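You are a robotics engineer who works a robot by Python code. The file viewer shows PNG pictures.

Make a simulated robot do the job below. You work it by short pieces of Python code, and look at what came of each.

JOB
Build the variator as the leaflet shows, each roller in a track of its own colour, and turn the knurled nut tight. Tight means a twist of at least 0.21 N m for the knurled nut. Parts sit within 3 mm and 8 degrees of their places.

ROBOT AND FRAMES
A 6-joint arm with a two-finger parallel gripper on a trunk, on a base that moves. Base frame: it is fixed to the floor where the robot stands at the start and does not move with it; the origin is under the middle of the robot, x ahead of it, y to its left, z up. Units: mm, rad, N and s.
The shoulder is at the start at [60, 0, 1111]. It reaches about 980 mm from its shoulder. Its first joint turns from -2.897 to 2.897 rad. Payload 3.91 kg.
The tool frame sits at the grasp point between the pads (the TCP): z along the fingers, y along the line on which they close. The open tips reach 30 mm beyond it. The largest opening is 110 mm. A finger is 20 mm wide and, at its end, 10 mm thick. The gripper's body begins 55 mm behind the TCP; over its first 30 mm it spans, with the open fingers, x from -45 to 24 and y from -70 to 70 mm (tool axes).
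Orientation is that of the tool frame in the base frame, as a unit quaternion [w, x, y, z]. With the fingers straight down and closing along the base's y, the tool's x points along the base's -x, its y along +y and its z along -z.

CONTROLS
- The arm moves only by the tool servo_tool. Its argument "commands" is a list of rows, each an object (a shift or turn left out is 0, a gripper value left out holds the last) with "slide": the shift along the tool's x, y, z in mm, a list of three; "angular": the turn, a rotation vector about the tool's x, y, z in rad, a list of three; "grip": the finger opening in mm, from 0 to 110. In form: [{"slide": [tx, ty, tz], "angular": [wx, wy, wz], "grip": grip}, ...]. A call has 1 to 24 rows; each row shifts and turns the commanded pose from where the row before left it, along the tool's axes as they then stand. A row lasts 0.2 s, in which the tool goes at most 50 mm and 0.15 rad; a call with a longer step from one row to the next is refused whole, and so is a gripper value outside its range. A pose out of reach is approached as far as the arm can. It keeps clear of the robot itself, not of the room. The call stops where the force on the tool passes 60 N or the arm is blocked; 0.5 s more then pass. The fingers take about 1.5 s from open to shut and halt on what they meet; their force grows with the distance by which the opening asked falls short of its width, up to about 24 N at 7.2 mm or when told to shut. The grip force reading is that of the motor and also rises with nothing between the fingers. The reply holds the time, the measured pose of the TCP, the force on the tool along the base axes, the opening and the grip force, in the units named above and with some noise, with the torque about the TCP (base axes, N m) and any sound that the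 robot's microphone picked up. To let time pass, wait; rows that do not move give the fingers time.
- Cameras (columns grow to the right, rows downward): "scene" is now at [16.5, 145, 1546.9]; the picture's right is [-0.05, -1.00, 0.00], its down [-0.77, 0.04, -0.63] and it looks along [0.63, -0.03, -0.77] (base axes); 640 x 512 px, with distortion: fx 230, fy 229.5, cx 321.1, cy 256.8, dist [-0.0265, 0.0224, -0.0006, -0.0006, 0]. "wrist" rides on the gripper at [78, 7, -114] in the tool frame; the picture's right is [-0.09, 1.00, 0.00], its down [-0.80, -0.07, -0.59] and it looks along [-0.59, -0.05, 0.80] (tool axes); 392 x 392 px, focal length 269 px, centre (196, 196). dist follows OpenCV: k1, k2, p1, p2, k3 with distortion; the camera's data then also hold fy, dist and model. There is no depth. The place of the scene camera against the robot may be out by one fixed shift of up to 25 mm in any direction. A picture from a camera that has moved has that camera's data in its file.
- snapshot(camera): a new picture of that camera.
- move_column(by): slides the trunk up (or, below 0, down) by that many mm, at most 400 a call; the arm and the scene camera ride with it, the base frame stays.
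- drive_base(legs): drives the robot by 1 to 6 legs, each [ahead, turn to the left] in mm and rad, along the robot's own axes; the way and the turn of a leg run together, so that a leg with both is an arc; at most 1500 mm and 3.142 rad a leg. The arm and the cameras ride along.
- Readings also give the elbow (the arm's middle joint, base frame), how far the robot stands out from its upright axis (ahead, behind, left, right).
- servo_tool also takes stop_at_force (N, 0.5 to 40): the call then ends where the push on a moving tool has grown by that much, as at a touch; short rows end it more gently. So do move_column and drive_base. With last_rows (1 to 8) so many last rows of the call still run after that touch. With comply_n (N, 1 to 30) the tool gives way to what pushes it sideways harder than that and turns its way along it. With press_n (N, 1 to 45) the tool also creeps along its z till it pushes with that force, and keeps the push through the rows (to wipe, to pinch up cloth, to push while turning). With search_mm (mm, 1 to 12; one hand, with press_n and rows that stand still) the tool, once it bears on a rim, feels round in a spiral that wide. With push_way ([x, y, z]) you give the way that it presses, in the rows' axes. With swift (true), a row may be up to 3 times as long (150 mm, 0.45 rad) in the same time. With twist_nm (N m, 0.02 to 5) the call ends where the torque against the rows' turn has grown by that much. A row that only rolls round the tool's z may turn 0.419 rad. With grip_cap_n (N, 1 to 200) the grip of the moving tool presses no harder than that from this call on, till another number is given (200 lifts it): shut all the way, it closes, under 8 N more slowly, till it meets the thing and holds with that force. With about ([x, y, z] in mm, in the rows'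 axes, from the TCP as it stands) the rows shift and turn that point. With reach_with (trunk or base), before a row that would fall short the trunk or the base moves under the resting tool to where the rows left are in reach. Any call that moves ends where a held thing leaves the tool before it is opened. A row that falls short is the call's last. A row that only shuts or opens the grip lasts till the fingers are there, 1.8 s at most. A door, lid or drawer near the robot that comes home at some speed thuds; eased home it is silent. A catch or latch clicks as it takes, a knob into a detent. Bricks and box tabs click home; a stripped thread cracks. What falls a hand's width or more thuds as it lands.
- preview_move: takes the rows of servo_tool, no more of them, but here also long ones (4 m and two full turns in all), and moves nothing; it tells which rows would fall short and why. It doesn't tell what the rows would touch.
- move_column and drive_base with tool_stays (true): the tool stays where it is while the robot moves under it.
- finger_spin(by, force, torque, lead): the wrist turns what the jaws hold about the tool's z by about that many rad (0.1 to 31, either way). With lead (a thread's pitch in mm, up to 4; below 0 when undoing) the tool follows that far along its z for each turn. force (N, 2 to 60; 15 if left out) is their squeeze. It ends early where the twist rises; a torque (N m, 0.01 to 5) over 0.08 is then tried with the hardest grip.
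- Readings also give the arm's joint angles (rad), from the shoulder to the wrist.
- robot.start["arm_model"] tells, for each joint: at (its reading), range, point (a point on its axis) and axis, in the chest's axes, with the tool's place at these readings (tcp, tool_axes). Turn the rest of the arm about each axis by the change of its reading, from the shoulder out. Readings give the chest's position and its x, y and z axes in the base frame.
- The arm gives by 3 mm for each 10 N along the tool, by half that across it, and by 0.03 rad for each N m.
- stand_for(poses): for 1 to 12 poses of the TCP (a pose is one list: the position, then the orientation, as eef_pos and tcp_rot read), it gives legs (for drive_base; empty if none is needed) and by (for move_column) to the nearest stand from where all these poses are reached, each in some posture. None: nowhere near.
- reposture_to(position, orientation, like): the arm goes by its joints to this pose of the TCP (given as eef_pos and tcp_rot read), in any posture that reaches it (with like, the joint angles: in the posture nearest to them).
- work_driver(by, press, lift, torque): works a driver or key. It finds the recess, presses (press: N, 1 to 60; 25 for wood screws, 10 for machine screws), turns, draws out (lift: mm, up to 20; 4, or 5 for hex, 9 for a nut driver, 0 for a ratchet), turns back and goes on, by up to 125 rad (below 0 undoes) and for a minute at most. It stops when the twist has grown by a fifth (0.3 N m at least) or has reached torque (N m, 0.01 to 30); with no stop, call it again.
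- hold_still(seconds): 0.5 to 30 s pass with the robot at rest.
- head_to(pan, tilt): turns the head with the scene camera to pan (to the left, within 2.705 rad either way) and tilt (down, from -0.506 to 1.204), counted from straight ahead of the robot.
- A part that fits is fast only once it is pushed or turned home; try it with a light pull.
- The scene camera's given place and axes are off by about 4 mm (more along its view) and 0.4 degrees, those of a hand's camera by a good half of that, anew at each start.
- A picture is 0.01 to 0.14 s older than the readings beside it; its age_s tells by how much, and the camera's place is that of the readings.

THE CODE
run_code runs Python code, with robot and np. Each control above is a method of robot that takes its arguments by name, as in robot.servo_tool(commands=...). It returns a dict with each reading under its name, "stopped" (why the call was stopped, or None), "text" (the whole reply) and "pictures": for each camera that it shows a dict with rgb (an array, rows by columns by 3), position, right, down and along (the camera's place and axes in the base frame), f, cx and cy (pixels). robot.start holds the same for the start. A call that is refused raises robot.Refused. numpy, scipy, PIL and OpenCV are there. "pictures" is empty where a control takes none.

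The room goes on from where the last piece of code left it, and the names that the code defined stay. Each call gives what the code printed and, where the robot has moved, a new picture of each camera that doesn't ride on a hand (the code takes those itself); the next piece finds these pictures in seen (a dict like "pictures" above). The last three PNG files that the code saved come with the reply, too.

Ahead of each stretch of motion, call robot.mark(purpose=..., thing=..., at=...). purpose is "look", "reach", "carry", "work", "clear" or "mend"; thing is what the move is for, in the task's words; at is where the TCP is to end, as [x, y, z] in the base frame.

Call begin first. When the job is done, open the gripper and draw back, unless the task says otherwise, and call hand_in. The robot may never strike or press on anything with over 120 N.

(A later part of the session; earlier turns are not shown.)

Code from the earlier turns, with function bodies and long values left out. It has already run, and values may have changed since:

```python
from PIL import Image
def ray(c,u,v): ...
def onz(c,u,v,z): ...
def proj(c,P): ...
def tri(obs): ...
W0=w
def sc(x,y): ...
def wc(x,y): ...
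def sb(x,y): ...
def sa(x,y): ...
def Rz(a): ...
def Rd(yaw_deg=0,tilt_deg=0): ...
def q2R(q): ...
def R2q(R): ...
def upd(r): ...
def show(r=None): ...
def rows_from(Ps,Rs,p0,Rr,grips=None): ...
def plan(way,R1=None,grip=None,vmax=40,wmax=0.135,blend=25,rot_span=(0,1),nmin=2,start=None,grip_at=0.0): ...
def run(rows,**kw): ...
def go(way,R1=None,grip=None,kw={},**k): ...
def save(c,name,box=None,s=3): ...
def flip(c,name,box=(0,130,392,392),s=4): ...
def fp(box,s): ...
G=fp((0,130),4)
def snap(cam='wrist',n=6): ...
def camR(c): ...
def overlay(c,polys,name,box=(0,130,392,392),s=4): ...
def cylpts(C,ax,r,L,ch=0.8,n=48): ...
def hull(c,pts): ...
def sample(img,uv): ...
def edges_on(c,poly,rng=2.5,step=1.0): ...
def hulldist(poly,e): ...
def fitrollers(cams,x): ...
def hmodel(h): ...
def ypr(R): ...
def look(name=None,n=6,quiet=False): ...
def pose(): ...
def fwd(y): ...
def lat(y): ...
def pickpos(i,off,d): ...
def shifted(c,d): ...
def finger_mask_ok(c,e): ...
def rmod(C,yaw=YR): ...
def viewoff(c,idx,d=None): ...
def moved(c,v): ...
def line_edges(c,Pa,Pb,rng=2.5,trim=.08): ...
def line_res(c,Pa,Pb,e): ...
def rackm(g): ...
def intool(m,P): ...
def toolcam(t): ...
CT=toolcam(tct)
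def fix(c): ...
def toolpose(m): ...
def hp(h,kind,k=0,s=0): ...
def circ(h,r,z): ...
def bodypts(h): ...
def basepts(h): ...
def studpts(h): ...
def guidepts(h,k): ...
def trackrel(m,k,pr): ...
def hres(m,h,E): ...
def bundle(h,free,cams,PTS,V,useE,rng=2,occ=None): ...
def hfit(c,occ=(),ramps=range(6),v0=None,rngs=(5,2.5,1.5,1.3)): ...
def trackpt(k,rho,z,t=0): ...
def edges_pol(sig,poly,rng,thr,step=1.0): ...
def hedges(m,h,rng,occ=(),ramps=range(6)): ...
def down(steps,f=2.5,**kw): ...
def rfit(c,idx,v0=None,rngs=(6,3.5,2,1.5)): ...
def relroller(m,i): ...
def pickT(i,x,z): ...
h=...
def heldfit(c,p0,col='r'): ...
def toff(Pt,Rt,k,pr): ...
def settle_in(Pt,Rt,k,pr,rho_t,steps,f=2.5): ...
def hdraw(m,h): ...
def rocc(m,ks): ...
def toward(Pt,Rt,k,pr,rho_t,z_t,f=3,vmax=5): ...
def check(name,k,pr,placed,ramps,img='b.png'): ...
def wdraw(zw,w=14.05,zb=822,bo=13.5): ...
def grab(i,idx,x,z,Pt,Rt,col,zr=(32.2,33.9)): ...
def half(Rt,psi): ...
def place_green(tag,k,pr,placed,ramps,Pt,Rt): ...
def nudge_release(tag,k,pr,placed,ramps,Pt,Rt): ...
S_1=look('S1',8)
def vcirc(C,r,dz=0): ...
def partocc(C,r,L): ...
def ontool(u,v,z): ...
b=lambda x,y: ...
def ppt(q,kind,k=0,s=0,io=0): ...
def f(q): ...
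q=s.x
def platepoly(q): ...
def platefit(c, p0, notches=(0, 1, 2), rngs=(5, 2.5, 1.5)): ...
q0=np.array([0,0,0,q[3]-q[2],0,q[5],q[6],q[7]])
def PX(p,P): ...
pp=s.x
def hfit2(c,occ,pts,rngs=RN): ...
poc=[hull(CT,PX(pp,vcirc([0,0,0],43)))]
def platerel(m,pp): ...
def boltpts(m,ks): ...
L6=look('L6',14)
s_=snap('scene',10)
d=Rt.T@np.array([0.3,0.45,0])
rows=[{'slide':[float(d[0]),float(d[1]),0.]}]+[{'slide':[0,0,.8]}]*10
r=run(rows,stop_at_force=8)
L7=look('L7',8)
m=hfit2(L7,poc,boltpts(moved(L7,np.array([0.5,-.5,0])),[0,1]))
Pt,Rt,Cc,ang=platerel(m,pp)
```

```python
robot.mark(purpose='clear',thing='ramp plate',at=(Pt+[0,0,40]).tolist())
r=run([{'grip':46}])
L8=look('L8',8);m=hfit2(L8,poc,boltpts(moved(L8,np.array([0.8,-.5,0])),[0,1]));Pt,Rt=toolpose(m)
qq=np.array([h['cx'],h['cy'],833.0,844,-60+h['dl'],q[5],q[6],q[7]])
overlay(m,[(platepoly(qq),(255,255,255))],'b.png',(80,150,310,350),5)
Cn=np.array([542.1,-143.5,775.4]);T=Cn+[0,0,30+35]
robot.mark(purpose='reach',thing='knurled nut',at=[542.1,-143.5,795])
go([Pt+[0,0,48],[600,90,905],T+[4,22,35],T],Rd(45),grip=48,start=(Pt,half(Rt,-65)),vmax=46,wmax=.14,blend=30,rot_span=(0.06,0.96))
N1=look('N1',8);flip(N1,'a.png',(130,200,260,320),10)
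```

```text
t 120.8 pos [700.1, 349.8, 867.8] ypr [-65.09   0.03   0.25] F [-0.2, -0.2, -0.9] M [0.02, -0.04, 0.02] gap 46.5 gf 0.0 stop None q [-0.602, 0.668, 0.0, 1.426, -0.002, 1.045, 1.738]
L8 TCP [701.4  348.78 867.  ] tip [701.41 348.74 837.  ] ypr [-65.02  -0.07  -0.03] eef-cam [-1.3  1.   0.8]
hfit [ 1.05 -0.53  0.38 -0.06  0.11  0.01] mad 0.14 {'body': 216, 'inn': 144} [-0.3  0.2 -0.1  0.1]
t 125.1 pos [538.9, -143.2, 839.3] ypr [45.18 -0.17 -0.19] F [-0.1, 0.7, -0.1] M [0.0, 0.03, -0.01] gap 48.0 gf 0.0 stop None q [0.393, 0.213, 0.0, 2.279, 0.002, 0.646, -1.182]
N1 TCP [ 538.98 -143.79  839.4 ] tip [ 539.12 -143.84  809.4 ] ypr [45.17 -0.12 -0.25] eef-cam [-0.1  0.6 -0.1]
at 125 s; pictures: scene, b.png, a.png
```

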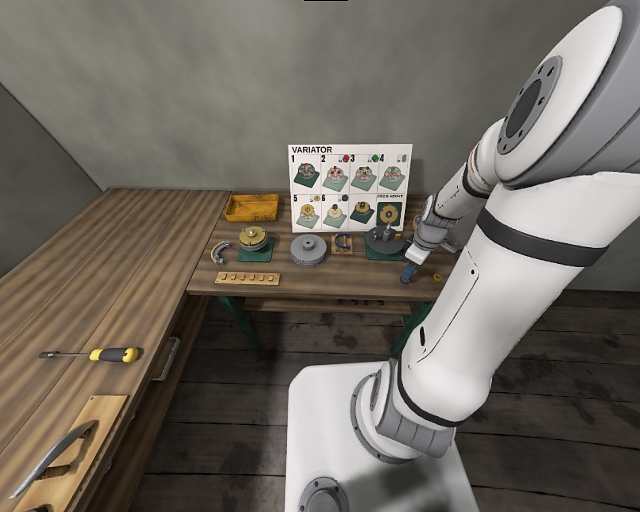

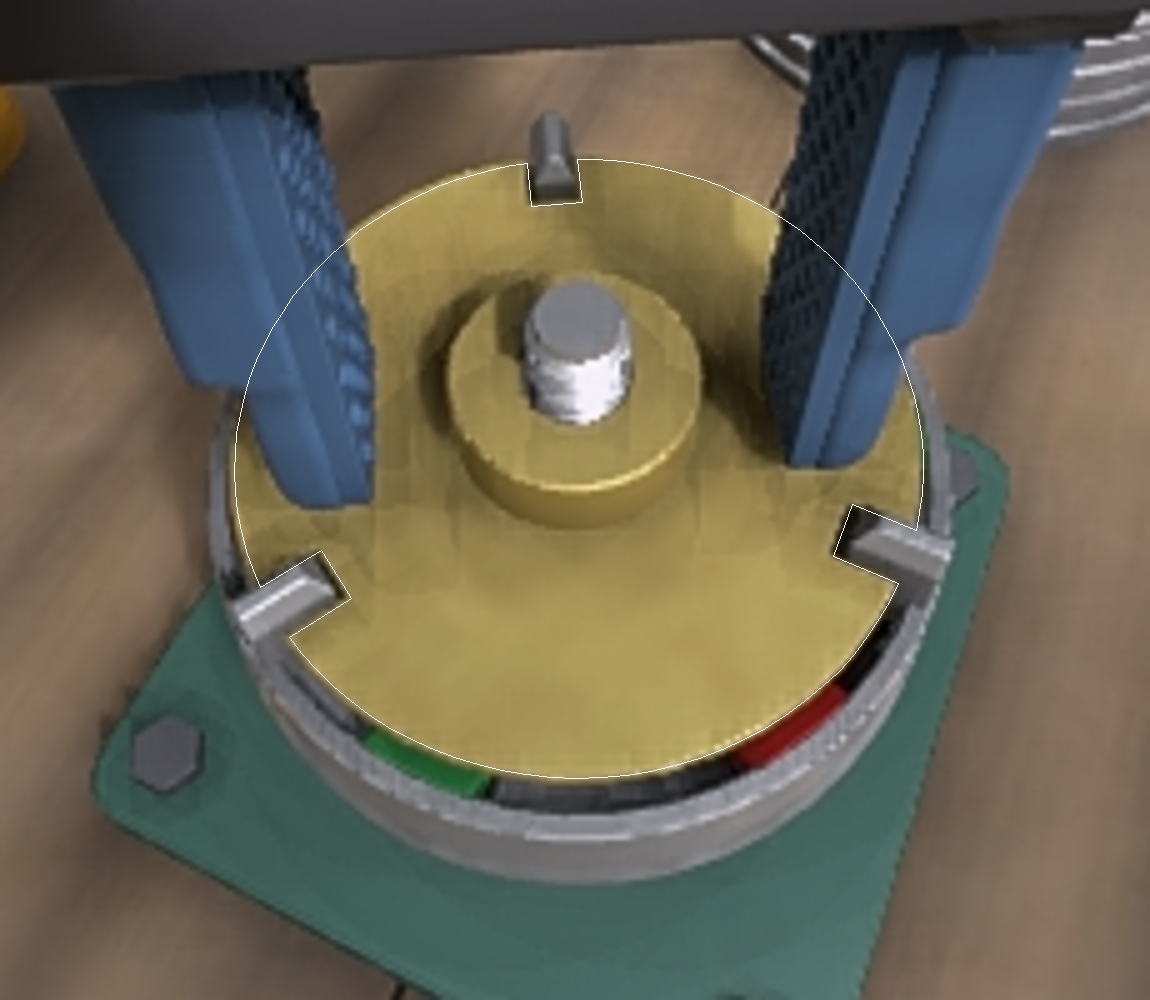

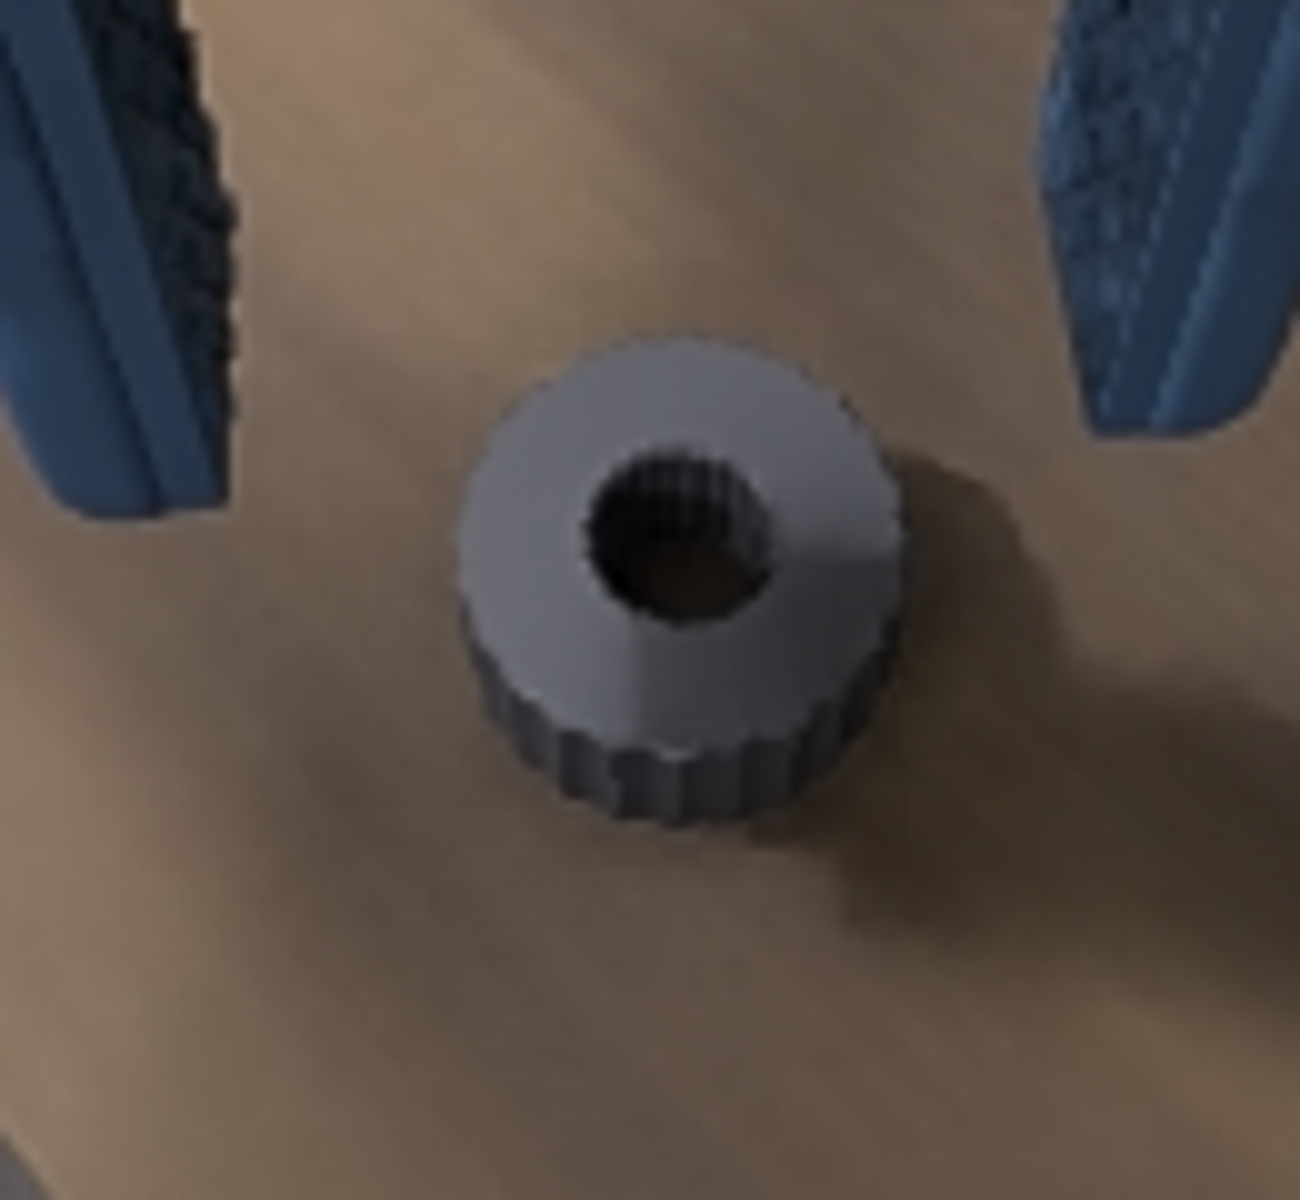

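```python
a=fp((130,200),10)
Cn,res=tri([(N1,*a(680,534)),(S_1,*G(1184,720)),(W0,*wc(587,293))]);print(Cn,res)
Cn=onz(N1,*a(680,534),Cn[2]);print(Cn,'dia',np.linalg.norm(onz(N1,*a(456,545),Cn[2])-onz(N1,*a(905,535),Cn[2])),'bore',np.linalg.norm(onz(N1,*a(583,537),Cn[2])-onz(N1,*a(777,532),Cn[2])))
for dz in (12,13,14,15): print(dz,np.linalg.norm((onz(N1,*a(680,828),Cn[2]-dz)-Cn)[:2]))
Pt,Rt=pose()
T=Cn+[0,0,20]
go([T+[0,0,20],T],half(Rt,45),start=(Pt,Rt),vmax=10,blend=8,kw=dict(stop_at_force=4))
N2=look('N2',8)
overlay(N2,[vcirc(Cn,15.5),vcirc(Cn,6.5),vcirc(Cn,15.5,-14)],'a.png',(130,180,260,300),10)
```

```text
[ 542.2 -143.6  774.9] [0.2, 0.4, 0.5]
[ 542.24142665 -143.82678568  774.9       ] dia 31.64831312685912 bore 13.69376473239831
12 16.771036681039494
13 16.43077471314858
14 16.090513445660786
15 15.750252923969681
t 127.3 pos [543.1, -142.0, 794.9] ypr [45.18 -0.17 -0.19] F [0.2, 0.6, -0.3] M [0.01, -0.01, 0.0] gap 48.0 gf 0.2 stop None q [0.386, 0.319, 0.0, 2.3, 0.002, 0.52, -1.173]
N2 TCP [ 545.02 -141.92  794.93] tip [ 545.14 -141.98  764.93] ypr [45.01 -0.07 -0.23] eef-cam [-1.9 -0.1 -0. ]
at 127 s; pictures: scene, a.png
```

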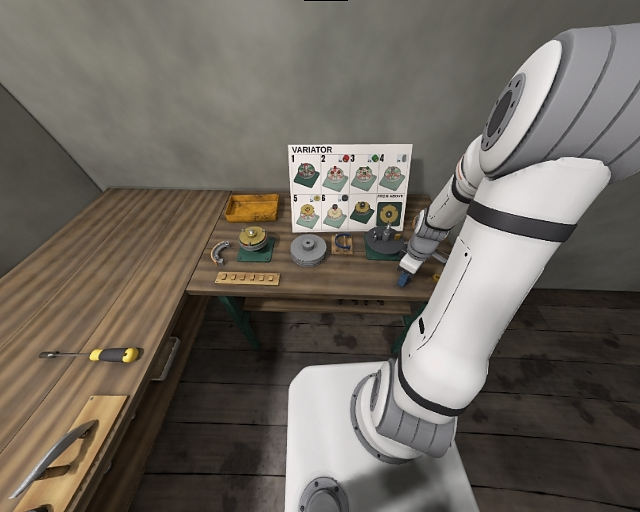

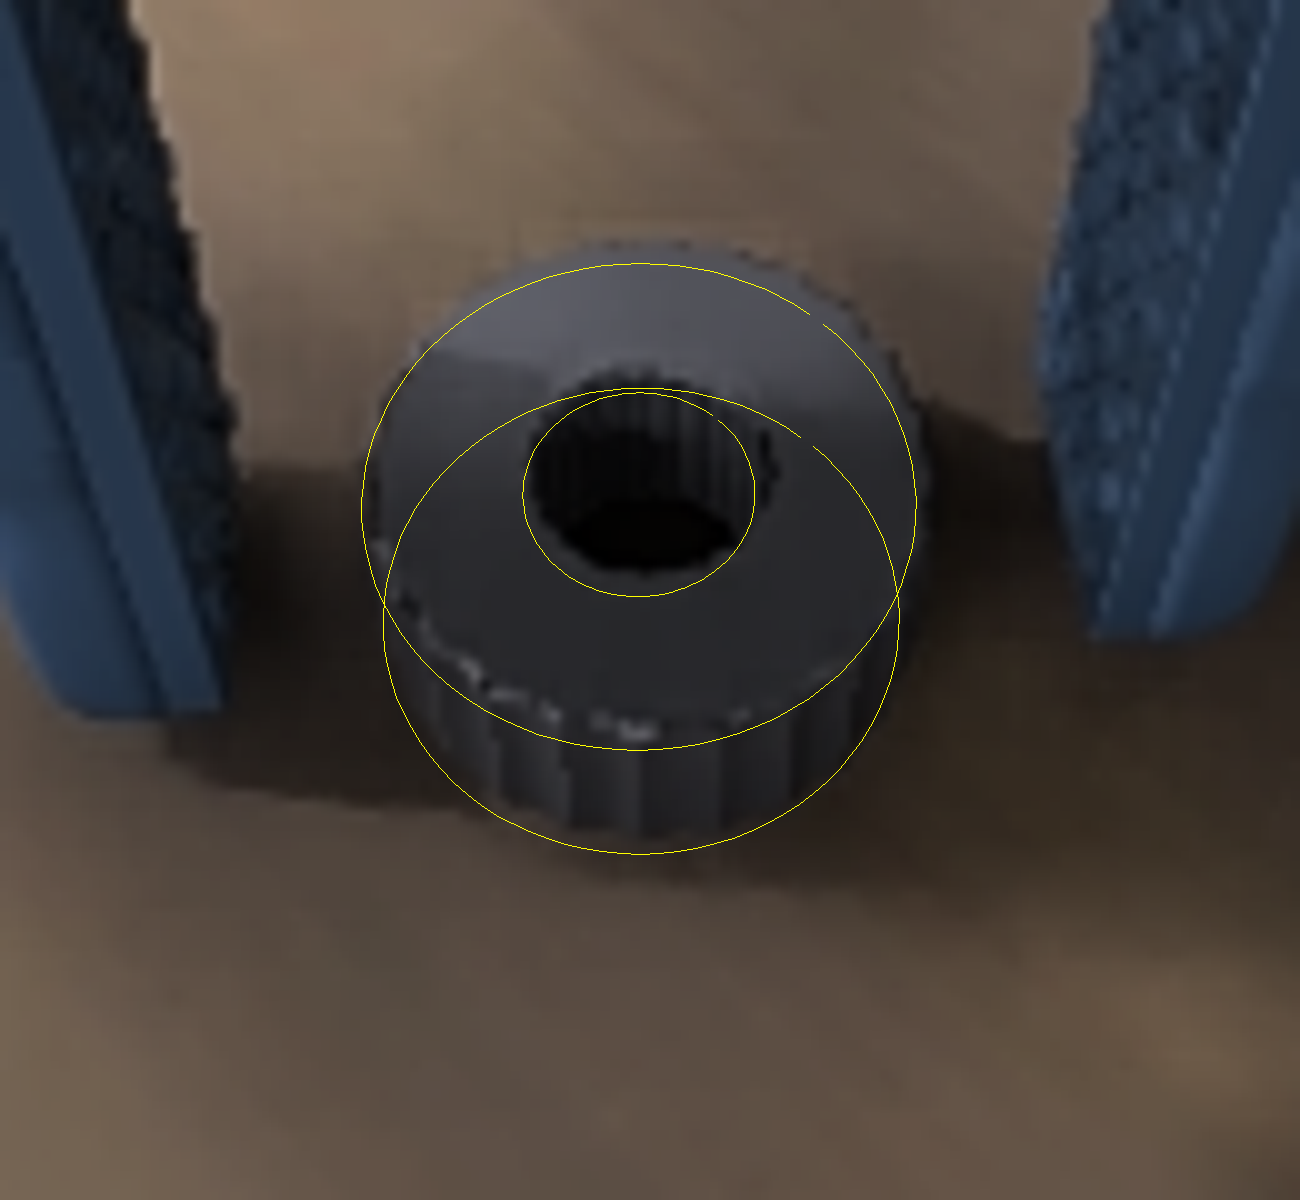

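```python
a=fp((130,180),10)
for z in (19,20,21,22): print(z,ontool(*a(652,469),z).round(2),np.linalg.norm(ontool(*a(372,485),z)-ontool(*a(932,475),z)).round(2),np.linalg.norm(ontool(*a(652,240),z)-ontool(*a(650,735),z)).round(2))
pn=ontool(*a(652,469),20)
r=run([{'slide':[float(pn[0]/2),float(pn[1]/2),0]}]*2,stop_at_force=4)
N3=look('N3',8)
g_=dict(N3);g_['rgb']=(255*(N3['rgb']/255.)**.65).astype(np.uint8)
overlay(g_,[proj(CT,vcirc([0,0,20],rr)) for rr in (15.8,6.8)],'a.png',(130,180,260,300),10)
```

```text
19 [ 2.52 -0.12 19.  ] 31.22 31.56
20 [ 1.94 -0.16 20.  ] 31.46 31.81
21 [ 1.37 -0.2  21.  ] 31.7 32.05
22 [ 0.79 -0.24 22.  ] 31.94 32.29
t 128.2 pos [541.4, -143.2, 795.0] ypr [45.18 -0.17 -0.19] F [-0.7, -0.6, -0.3] M [-0.02, -0.02, -0.01] gap 48.0 gf 0.1 stop None q [0.391, 0.316, 0.0, 2.304, 0.002, 0.52, -1.18]
N3 TCP [ 542.39 -144.49  794.97] tip [ 542.52 -144.56  764.97] ypr [45.05 -0.1  -0.28] eef-cam [-1.   1.3  0. ]
at 128 s; pictures: scene, a.png
```

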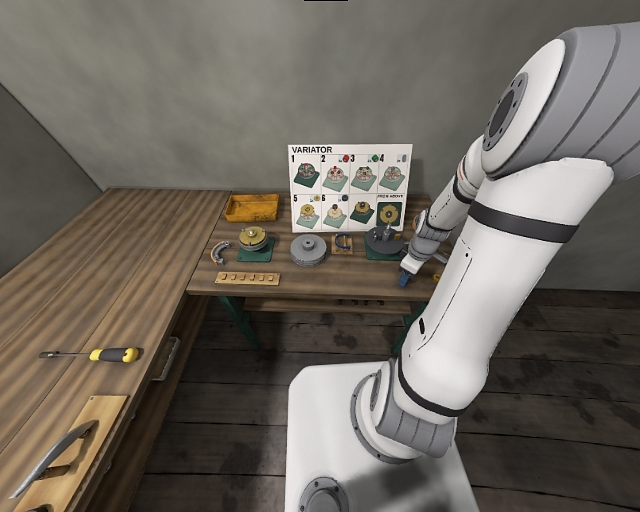

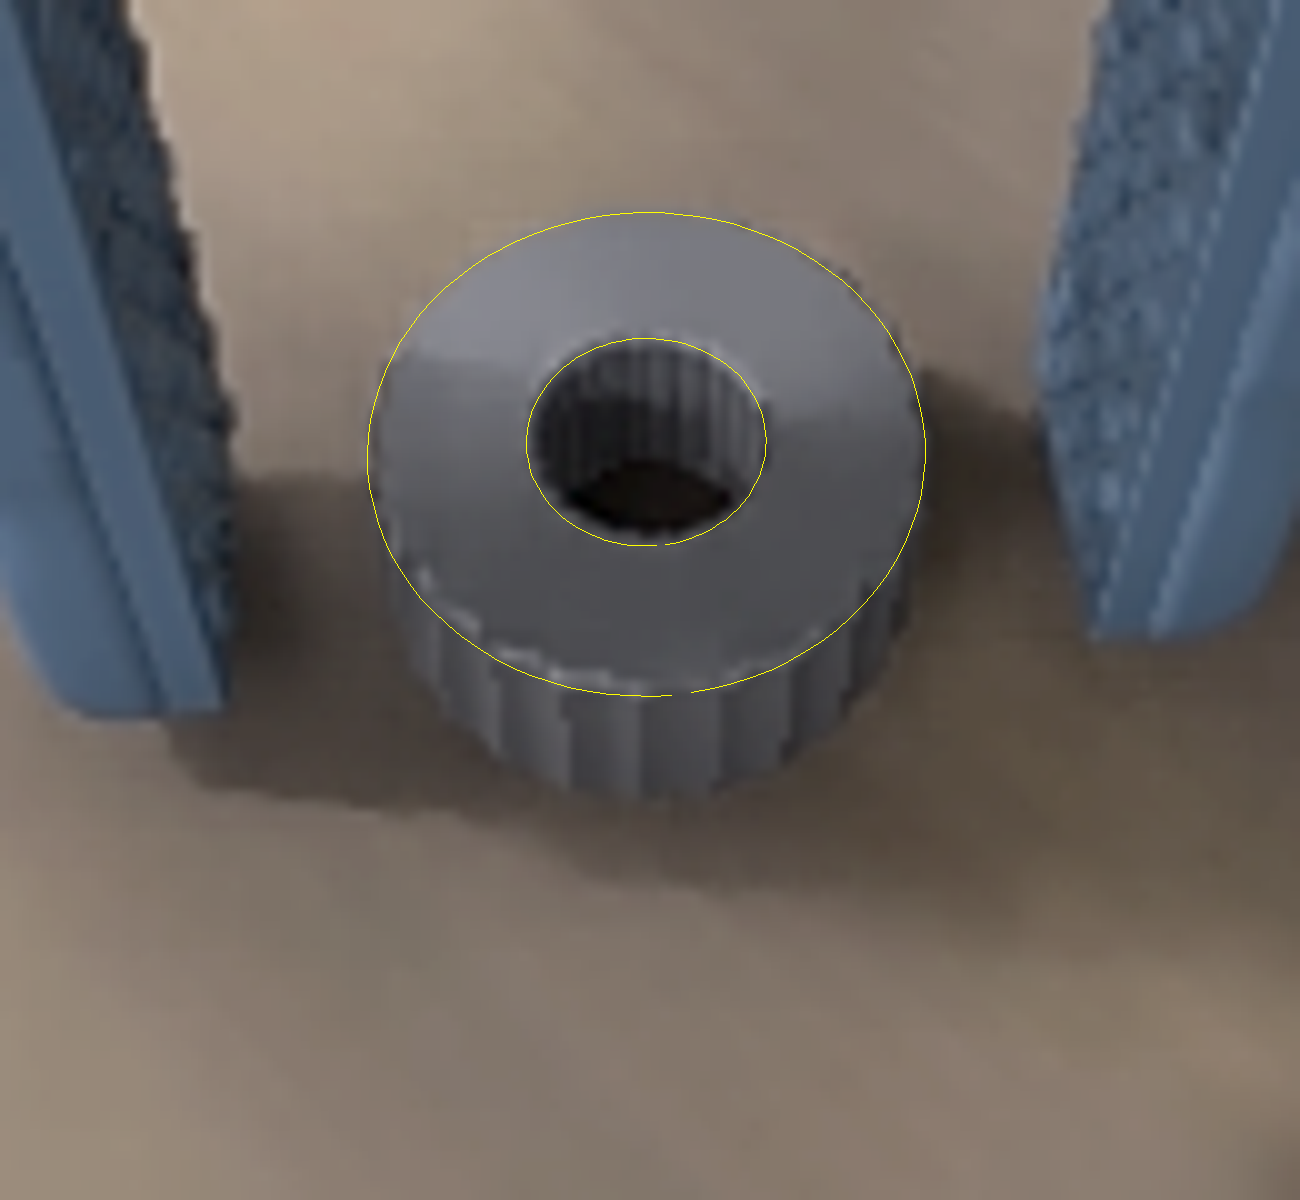

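```python
r=run([{'grip':0}],grip_cap_n=20)
assert 28<r['finger_gap']<34
N4=look('N4',8)
Pt,Rt=pose()
T=np.array([h['cx'],h['cy'],h['zs']+9+34])
robot.mark(purpose='carry',thing='knurled nut',at=[h['cx'],h['cy'],888])
rows=plan([Pt+[0,0,65],[600,110,915],T+[-6,-18,14],T],Rd(175),start=(Pt,half(Rt,45)),vmax=45,wmax=.148,blend=40,rot_span=(0.03,0.97));print(len(rows))
print(robot.preview_move(commands=rows[:24])['text'])
run(rows)
N5=look('N5',10);flip(N5,'a.png',(90,160,310,380),6.5)
```

```text
t 129.4 pos [541.7, -143.2, 794.6] ypr [45.18 -0.17 -0.19] F [-0.5, 0.1, 0.2] M [-0.01, -0.02, -0.02] gap 30.9 gf 18.5 stop None q [0.391, 0.318, 0.0, 2.302, 0.002, 0.518, -1.18]
N4 TCP [ 542.65 -144.41  794.64] tip [ 542.78 -144.48  764.64] ypr [45.05 -0.08 -0.27] eef-cam [-1.   1.2 -0. ]
20
every row is in reach
t 133.8 pos [704.2, 347.7, 900.5] ypr [174.61  -0.35  -0.21] F [-0.5, 0.5, -1.1] M [-0.01, 0.02, 0.03] gap 30.9 gf 17.9 stop None q [-0.593, 0.641, 0.0, 1.379, 0.007, 1.124, -2.457]
N5 TCP [704.22 347.74 900.02] tip [704.09 347.91 870.02] ypr [174.55  -0.28  -0.31] eef-cam [-0.  -0.   0.5]
at 134 s; pictures: scene, a.png
```

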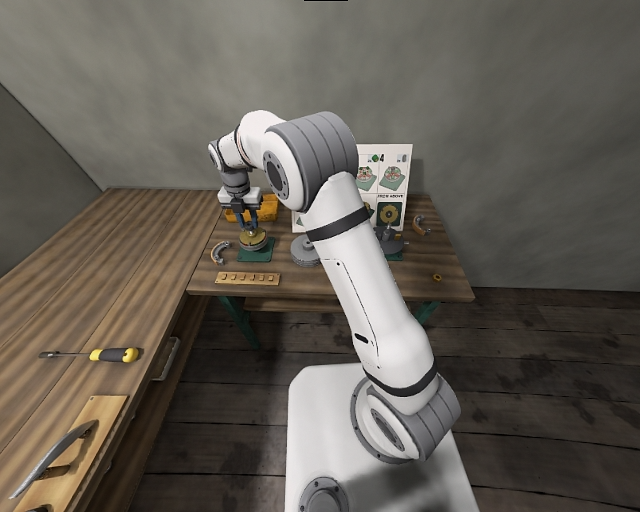

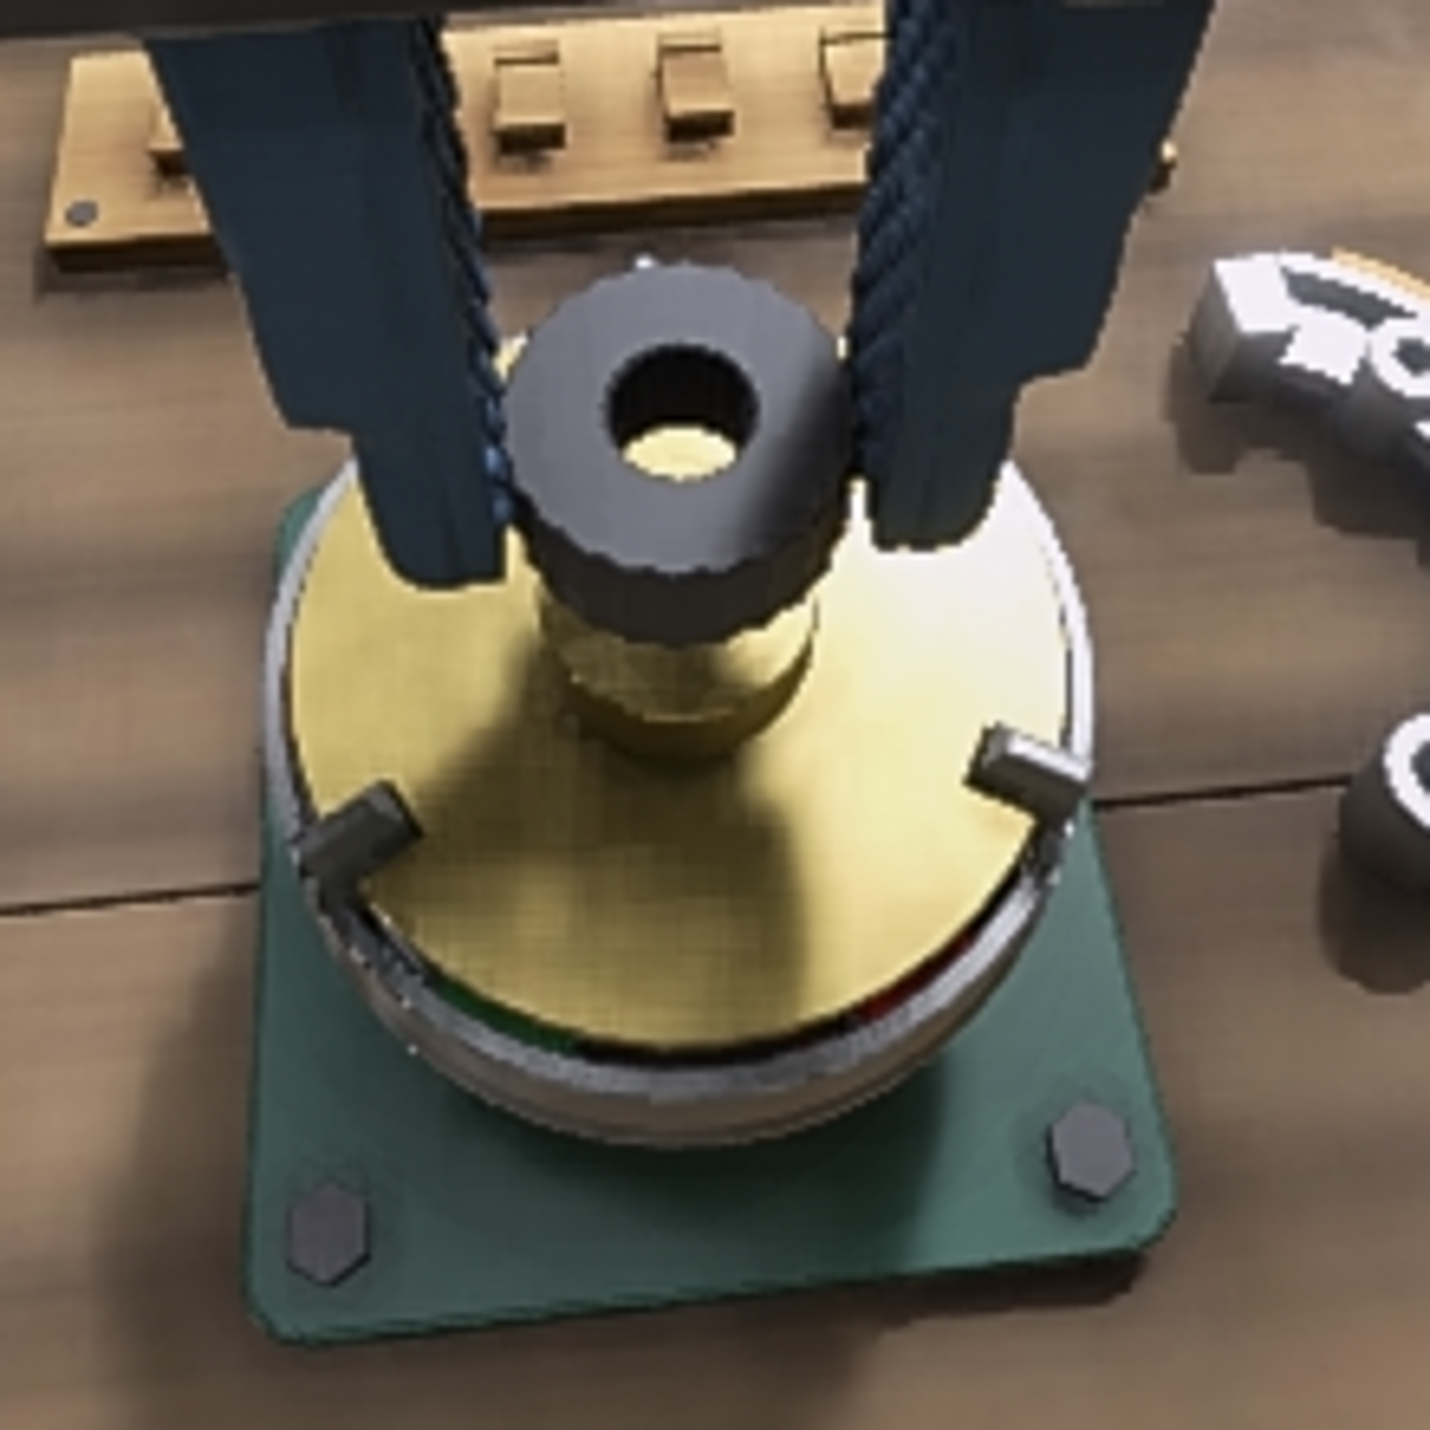

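```python
a=fp((90,160),6.5)
pn=ontool(*a(682,411),20.2);print('nut top in tool',pn)
noc=[partocc([0,0,20],16.5,14)]
m=hfit2(N5,noc,[(('bolt',3),a(328,1233)),(('bolt',0),a(1091,1150))]);Pt,Rt=toolpose(m)
nb=np.array([pn[0],0,34.2])
d=np.array([h['cx'],h['cy'],h['zs']+2.5])-(Pt+Rt@nb);print('delta',d,ypr(Rt))
assert np.linalg.norm(d[:2])<5
go([Pt+d*[1,1,.5],Pt+d],half(Rt,174.6),start=(Pt,Rt),vmax=4,blend=3,kw=dict(stop_at_force=4))
N6=look('N6',8);m=hfit2(N6,noc,boltpts(moved(N6,m['position']-N5['position']),[3,0]));Pt,Rt=toolpose(m)
print('bottom-stud',(Pt+Rt@nb-[h['cx'],h['cy'],h['zs']]).round(2),ypr(Rt))
overlay(m,hdraw(m,h)[:3]+[(platepoly(qq),(255,255,255))],'a.png',(90,160,310,380),6)
```

```text
nut top in tool [-0.57362865 -0.21467118 20.2       ]
hfit [-0.04 -0.93 -1.11  0.12  0.1   0.09] mad 0.2 {'body': 172, 'inn': 124} [-0.  -0.  -0.3 -0. ]
delta [-1.08261956 -0.41675664 -6.6244463 ] [174.64  -0.4   -0.42]
t 135.0 pos [702.3, 346.8, 893.7] ypr [174.84  -0.12  -0.11] F [-0.1, -0.9, -0.6] M [-0.01, 0.02, 0.03] gap 30.9 gf 18.0 stop None q [-0.595, 0.641, 0.0, 1.398, 0.003, 1.103, -2.459]
N6 TCP [702.99 346.84 892.18] tip [703.   347.05 862.18] ypr [174.79  -0.02  -0.39] eef-cam [-0.7 -0.   1.5]
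hfit [-0.27 -1.06  0.21  0.12  0.1   0.15] mad 0.16 {'body': 188, 'inn': 131} [-0.  -0.  -0.2  0.1]
bottom-stud [-0.23 -0.65  2.59] [174.93  -0.13  -0.5 ]
at 135 s; pictures: scene, a.png
```

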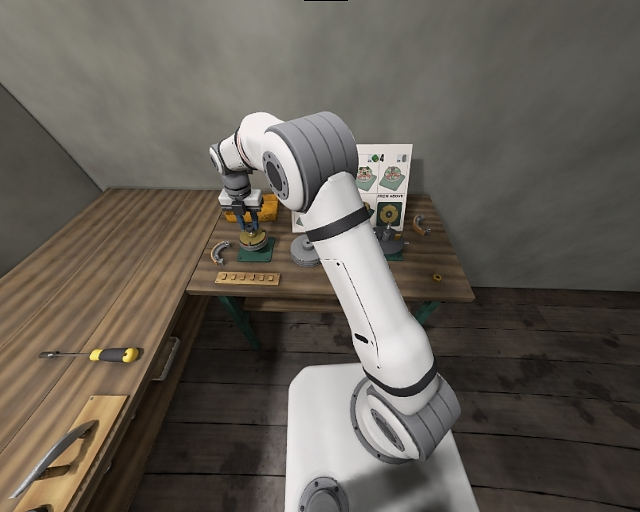

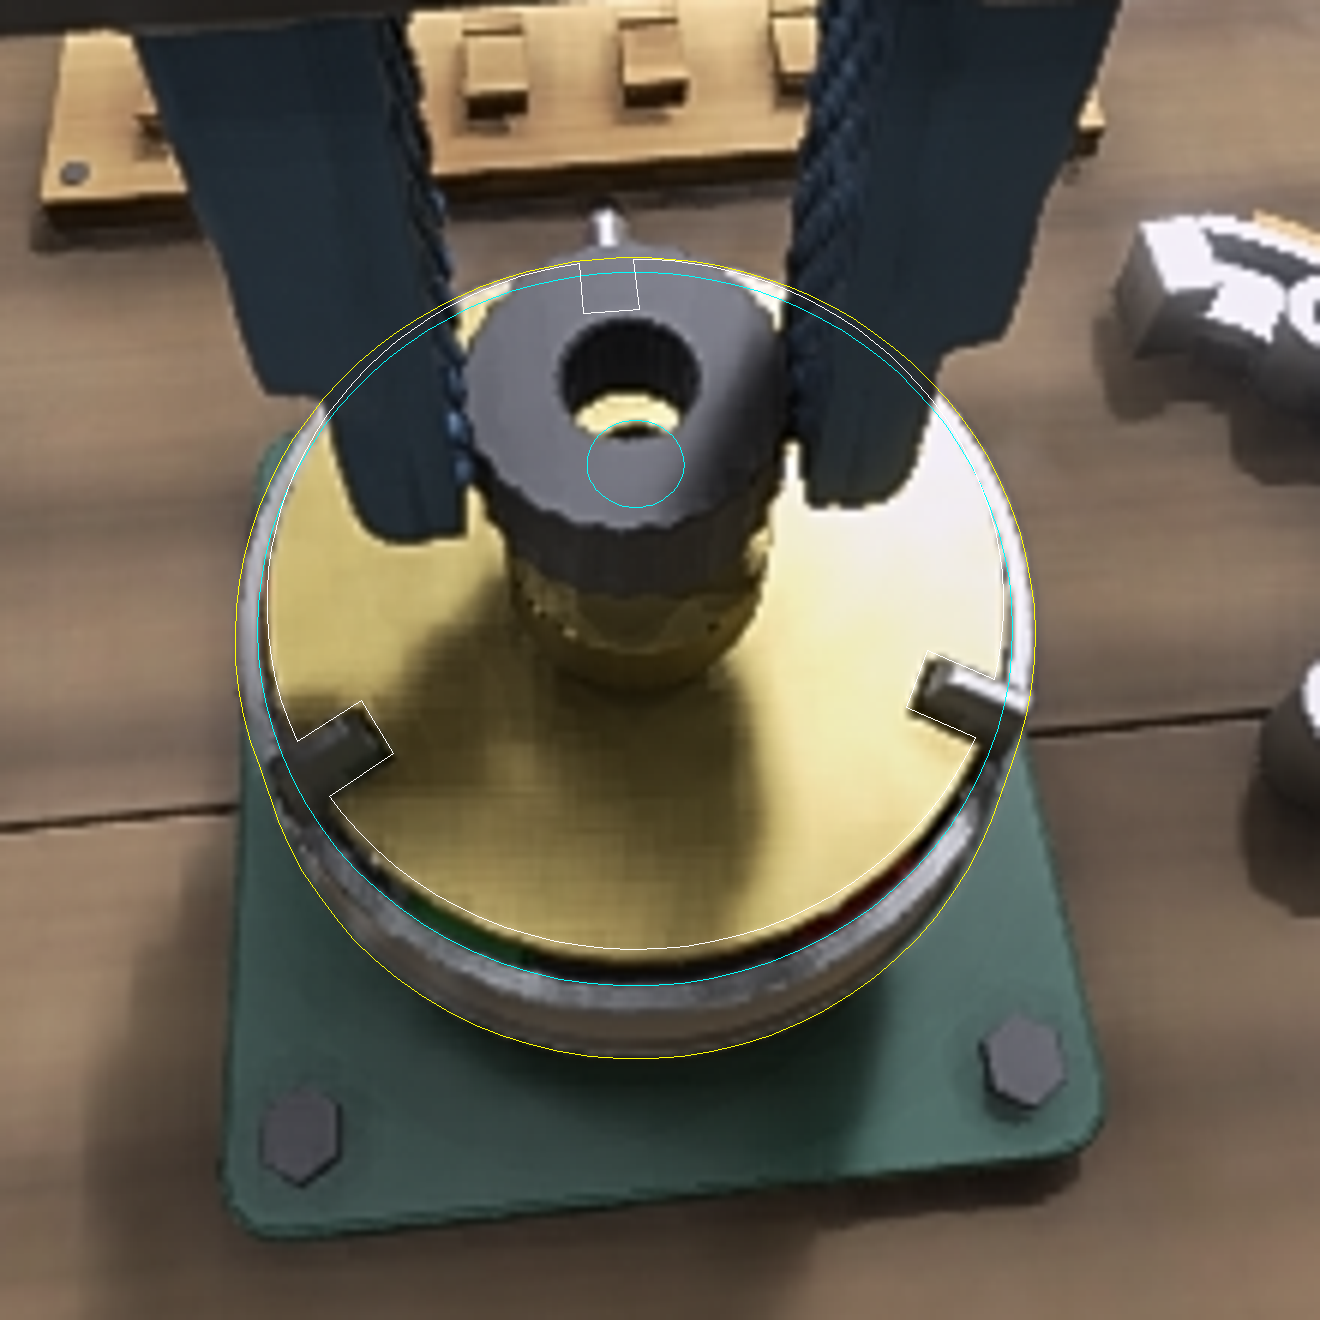

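```python
d=Rt.T@np.array([0.25,0.55,0])
rows=[{'slide':[float(d[0]),float(d[1]),0.5]}]+[{'slide':[0,0,1.0]}]*15
r=run(rows,stop_at_force=4);print(r['text'])
N7=look('N7',8);m=hfit2(N7,noc,boltpts(moved(N7,m['position']-N6['position']),[3,0]));Pt,Rt=toolpose(m)
print('bottom-stud',(Pt+Rt@nb-[h['cx'],h['cy'],h['zs']]).round(2),ypr(Rt))
overlay(m,hdraw(m,h)[:3],'a.png',(90,160,310,380),6)
```

```text
t 137.7 pos [702.8, 346.8, 885.7] ypr [174.84  -0.23  -0.1 ] F [-0.5, 0.3, -0.1] M [0.02, 0.06, -0.02] gap 30.9 gf 18.6 stop stopped in row 11: the force on the tool changed by as much as was asked; the commanded pose now lies on the row's line, as far along as the tool got q [-0.595, 0.651, 0.0, 1.405, 0.005, 1.086, -2.457]
time_s: 137.7
eef_pos: [702.8, 346.8, 885.7]
tcp_rot: [-0.001, 0.999, -0.045, -0.002]
ft_force: [-0.5, 0.3, -0.1]
moment: [0.02, 0.06, -0.02]
finger_gap: 30.9
gripper_force: 18.6
joint angles: [-0.595, 0.651, 0.0, 1.405, 0.005, 1.086, -2.457]
elbow: [417.6, 153.1, 1226.1]
joints allow a turn about the tool's z of: [5.411, -0.524]
trunk travel left (down, up): [-359.0, 251.0]
robot x, y, heading: [130.4, 0.3, 0.001]
stands out: [674.0, 260.0, 405.0, 263.0]
chest position: [130.9, -1.6, 933.8]
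chest axes: [[1.0, 0.0002, -0.0001], [-0.0002, 1.0, -0.0002], [0.0001, 0.0002, 1.0]]
head pan, tilt: [-0.054, 0.885]
stopped in row 11: the force on the tool changed by as much as was asked; the commanded pose now lies on the row's line, as far along as the tool got
N7 TCP [703.35 347.36 884.65] tip [703.26 347.59 854.65] ypr [174.63  -0.22  -0.43] eef-cam [-0.6 -0.6  1.1]
hfit [-0.7  -0.79 -0.56  0.14  0.07  0.14] mad 0.18 {'body': 190, 'inn': 133} [-0.1 -0.  -0.2  0. ]
bottom-stud [-0.33  0.22 -5.74] [174.76  -0.3   -0.56]
at 138 s; pictures: scene, a.png
```

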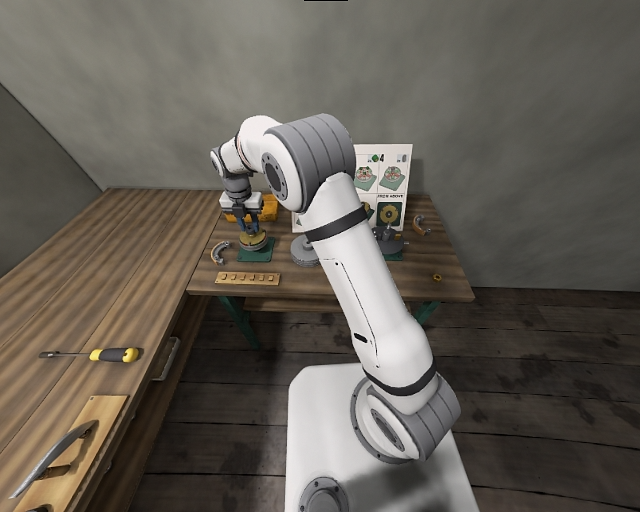

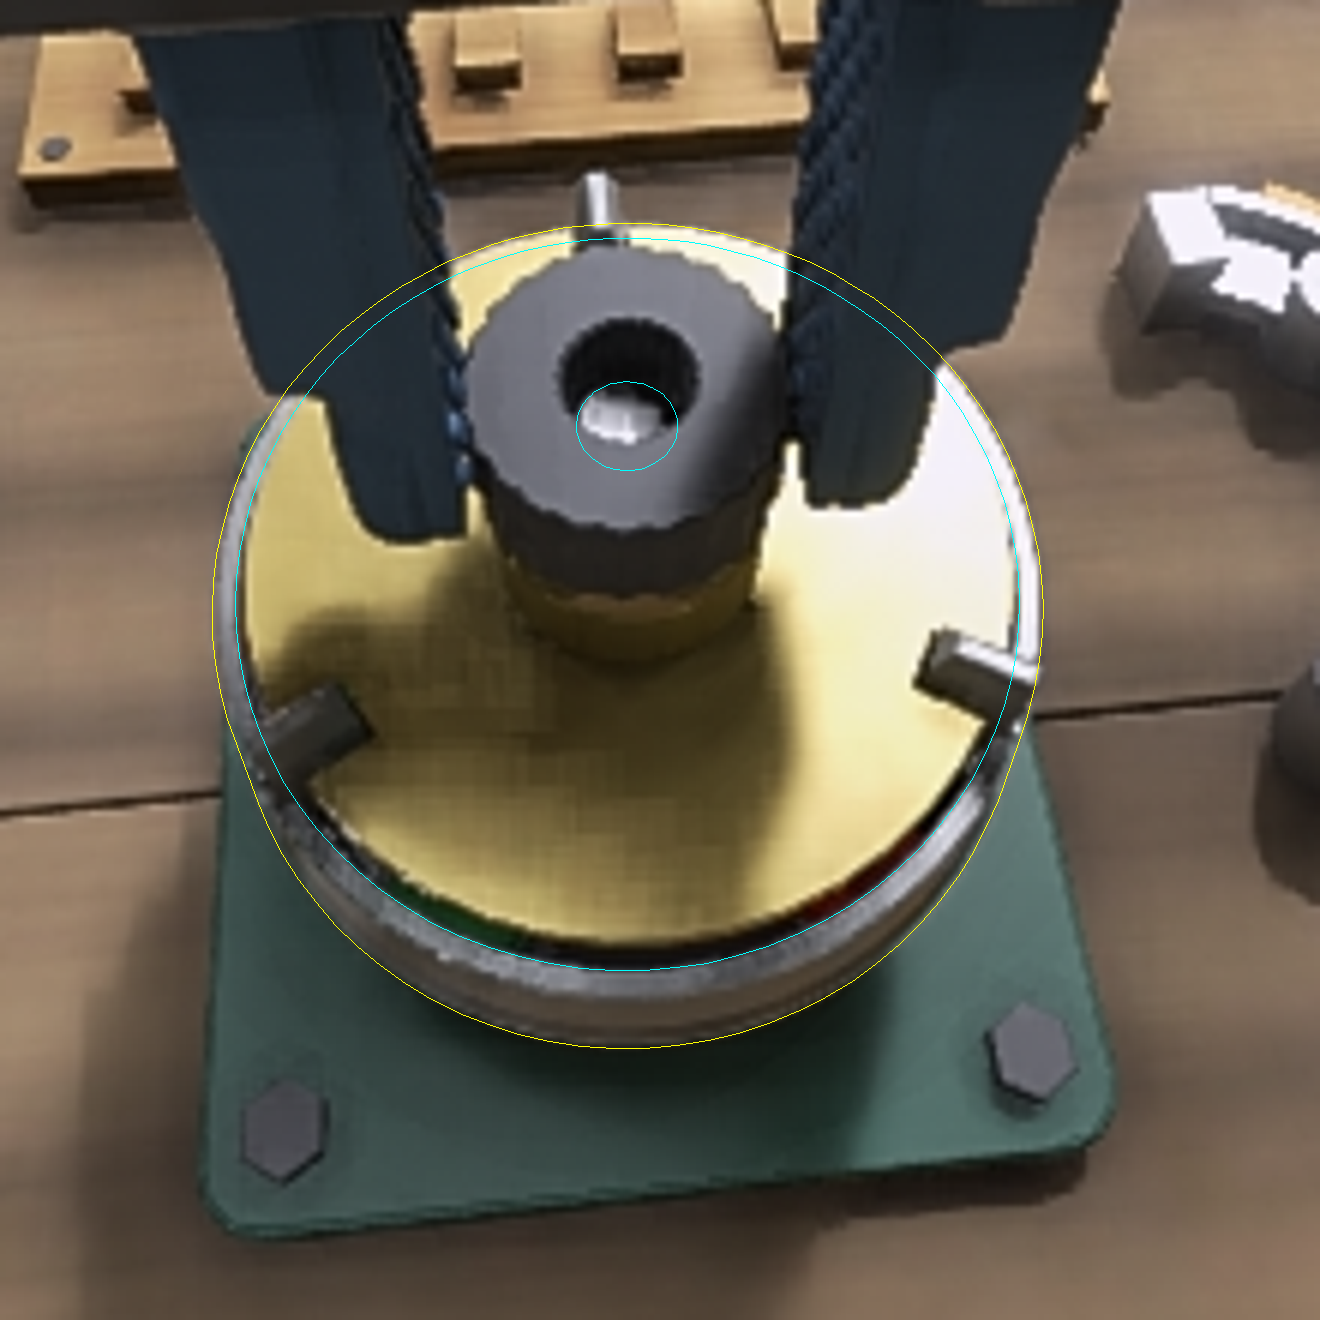

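```python
robot.mark(purpose='work',thing='knurled nut',at=[h['cx'],h['cy'],878.5])
z0=(Pt+Rt@nb)[2]
rows=[{'angular':[0,0,w_]} for w_ in [.12,.25,.35]+[.4]*10+[.32,.2]]
r=run(rows,press_n=4,twist_nm=0.2);print(r['text'])
N8=look('N8',8);m=hfit2(N8,noc,boltpts(N8,range(4)),rngs=(6,4,4,2.5,1.9,1.5));Pt,Rt=toolpose(m)
print('bottom-stud',(Pt+Rt@nb-[h['cx'],h['cy'],h['zs']]).round(2),ypr(Rt),'sank',z0-(Pt+Rt@nb)[2])
overlay(m,hdraw(m,h)[:3],'a.png',(90,160,310,380),6)
```

```text
t 141.5 pos [702.4, 347.7, 883.9] ypr [-125.49    0.16   -0.31] F [-3.2, 3.0, 2.3] M [-0.03, -0.01, 0.02] gap 30.9 gf 18.3 stop None q [-0.597, 0.653, 0.0, 1.407, 0.007, 1.082, 2.78]
time_s: 141.5
eef_pos: [702.4, 347.7, 883.9]
tcp_rot: [-0.003, 0.889, 0.458, 0.0]
ft_force: [-3.2, 3.0, 2.3]
moment: [-0.03, -0.01, 0.02]
finger_gap: 30.9
gripper_force: 18.3
joint angles: [-0.597, 0.653, 0.0, 1.407, 0.007, 1.082, 2.78]
elbow: [417.6, 153.1, 1226.1]
joints allow a turn about the tool's z of: [0.175, -5.76]
trunk travel left (down, up): [-359.0, 251.0]
robot x, y, heading: [130.5, 0.3, 0.001]
stands out: [646.0, 260.0, 432.0, 263.0]
chest position: [130.7, -1.6, 933.8]
chest axes: [[1.0, 0.0002, 0.0002], [-0.0002, 1.0, -0.0003], [-0.0002, 0.0003, 1.0]]
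head pan, tilt: [-0.054, 0.885]
N8 TCP [701.29 348.48 882.16] tip [701.13 348.68 852.17] ypr [-125.42    0.15   -0.47] eef-cam [ 1.1 -0.8  1.7]
hfit [ 1.47 -1.72  0.75  0.05  0.21  0.08] mad 0.16 {'body': 215, 'inn': 146} [-0.3  0.   0.   0.  -0.   0.1]
bottom-stud [-0.29 -0.25 -6.92] [-125.34    0.06   -0.67] sank 1.1723049467708506
at 142 s; pictures: scene, a.png
```

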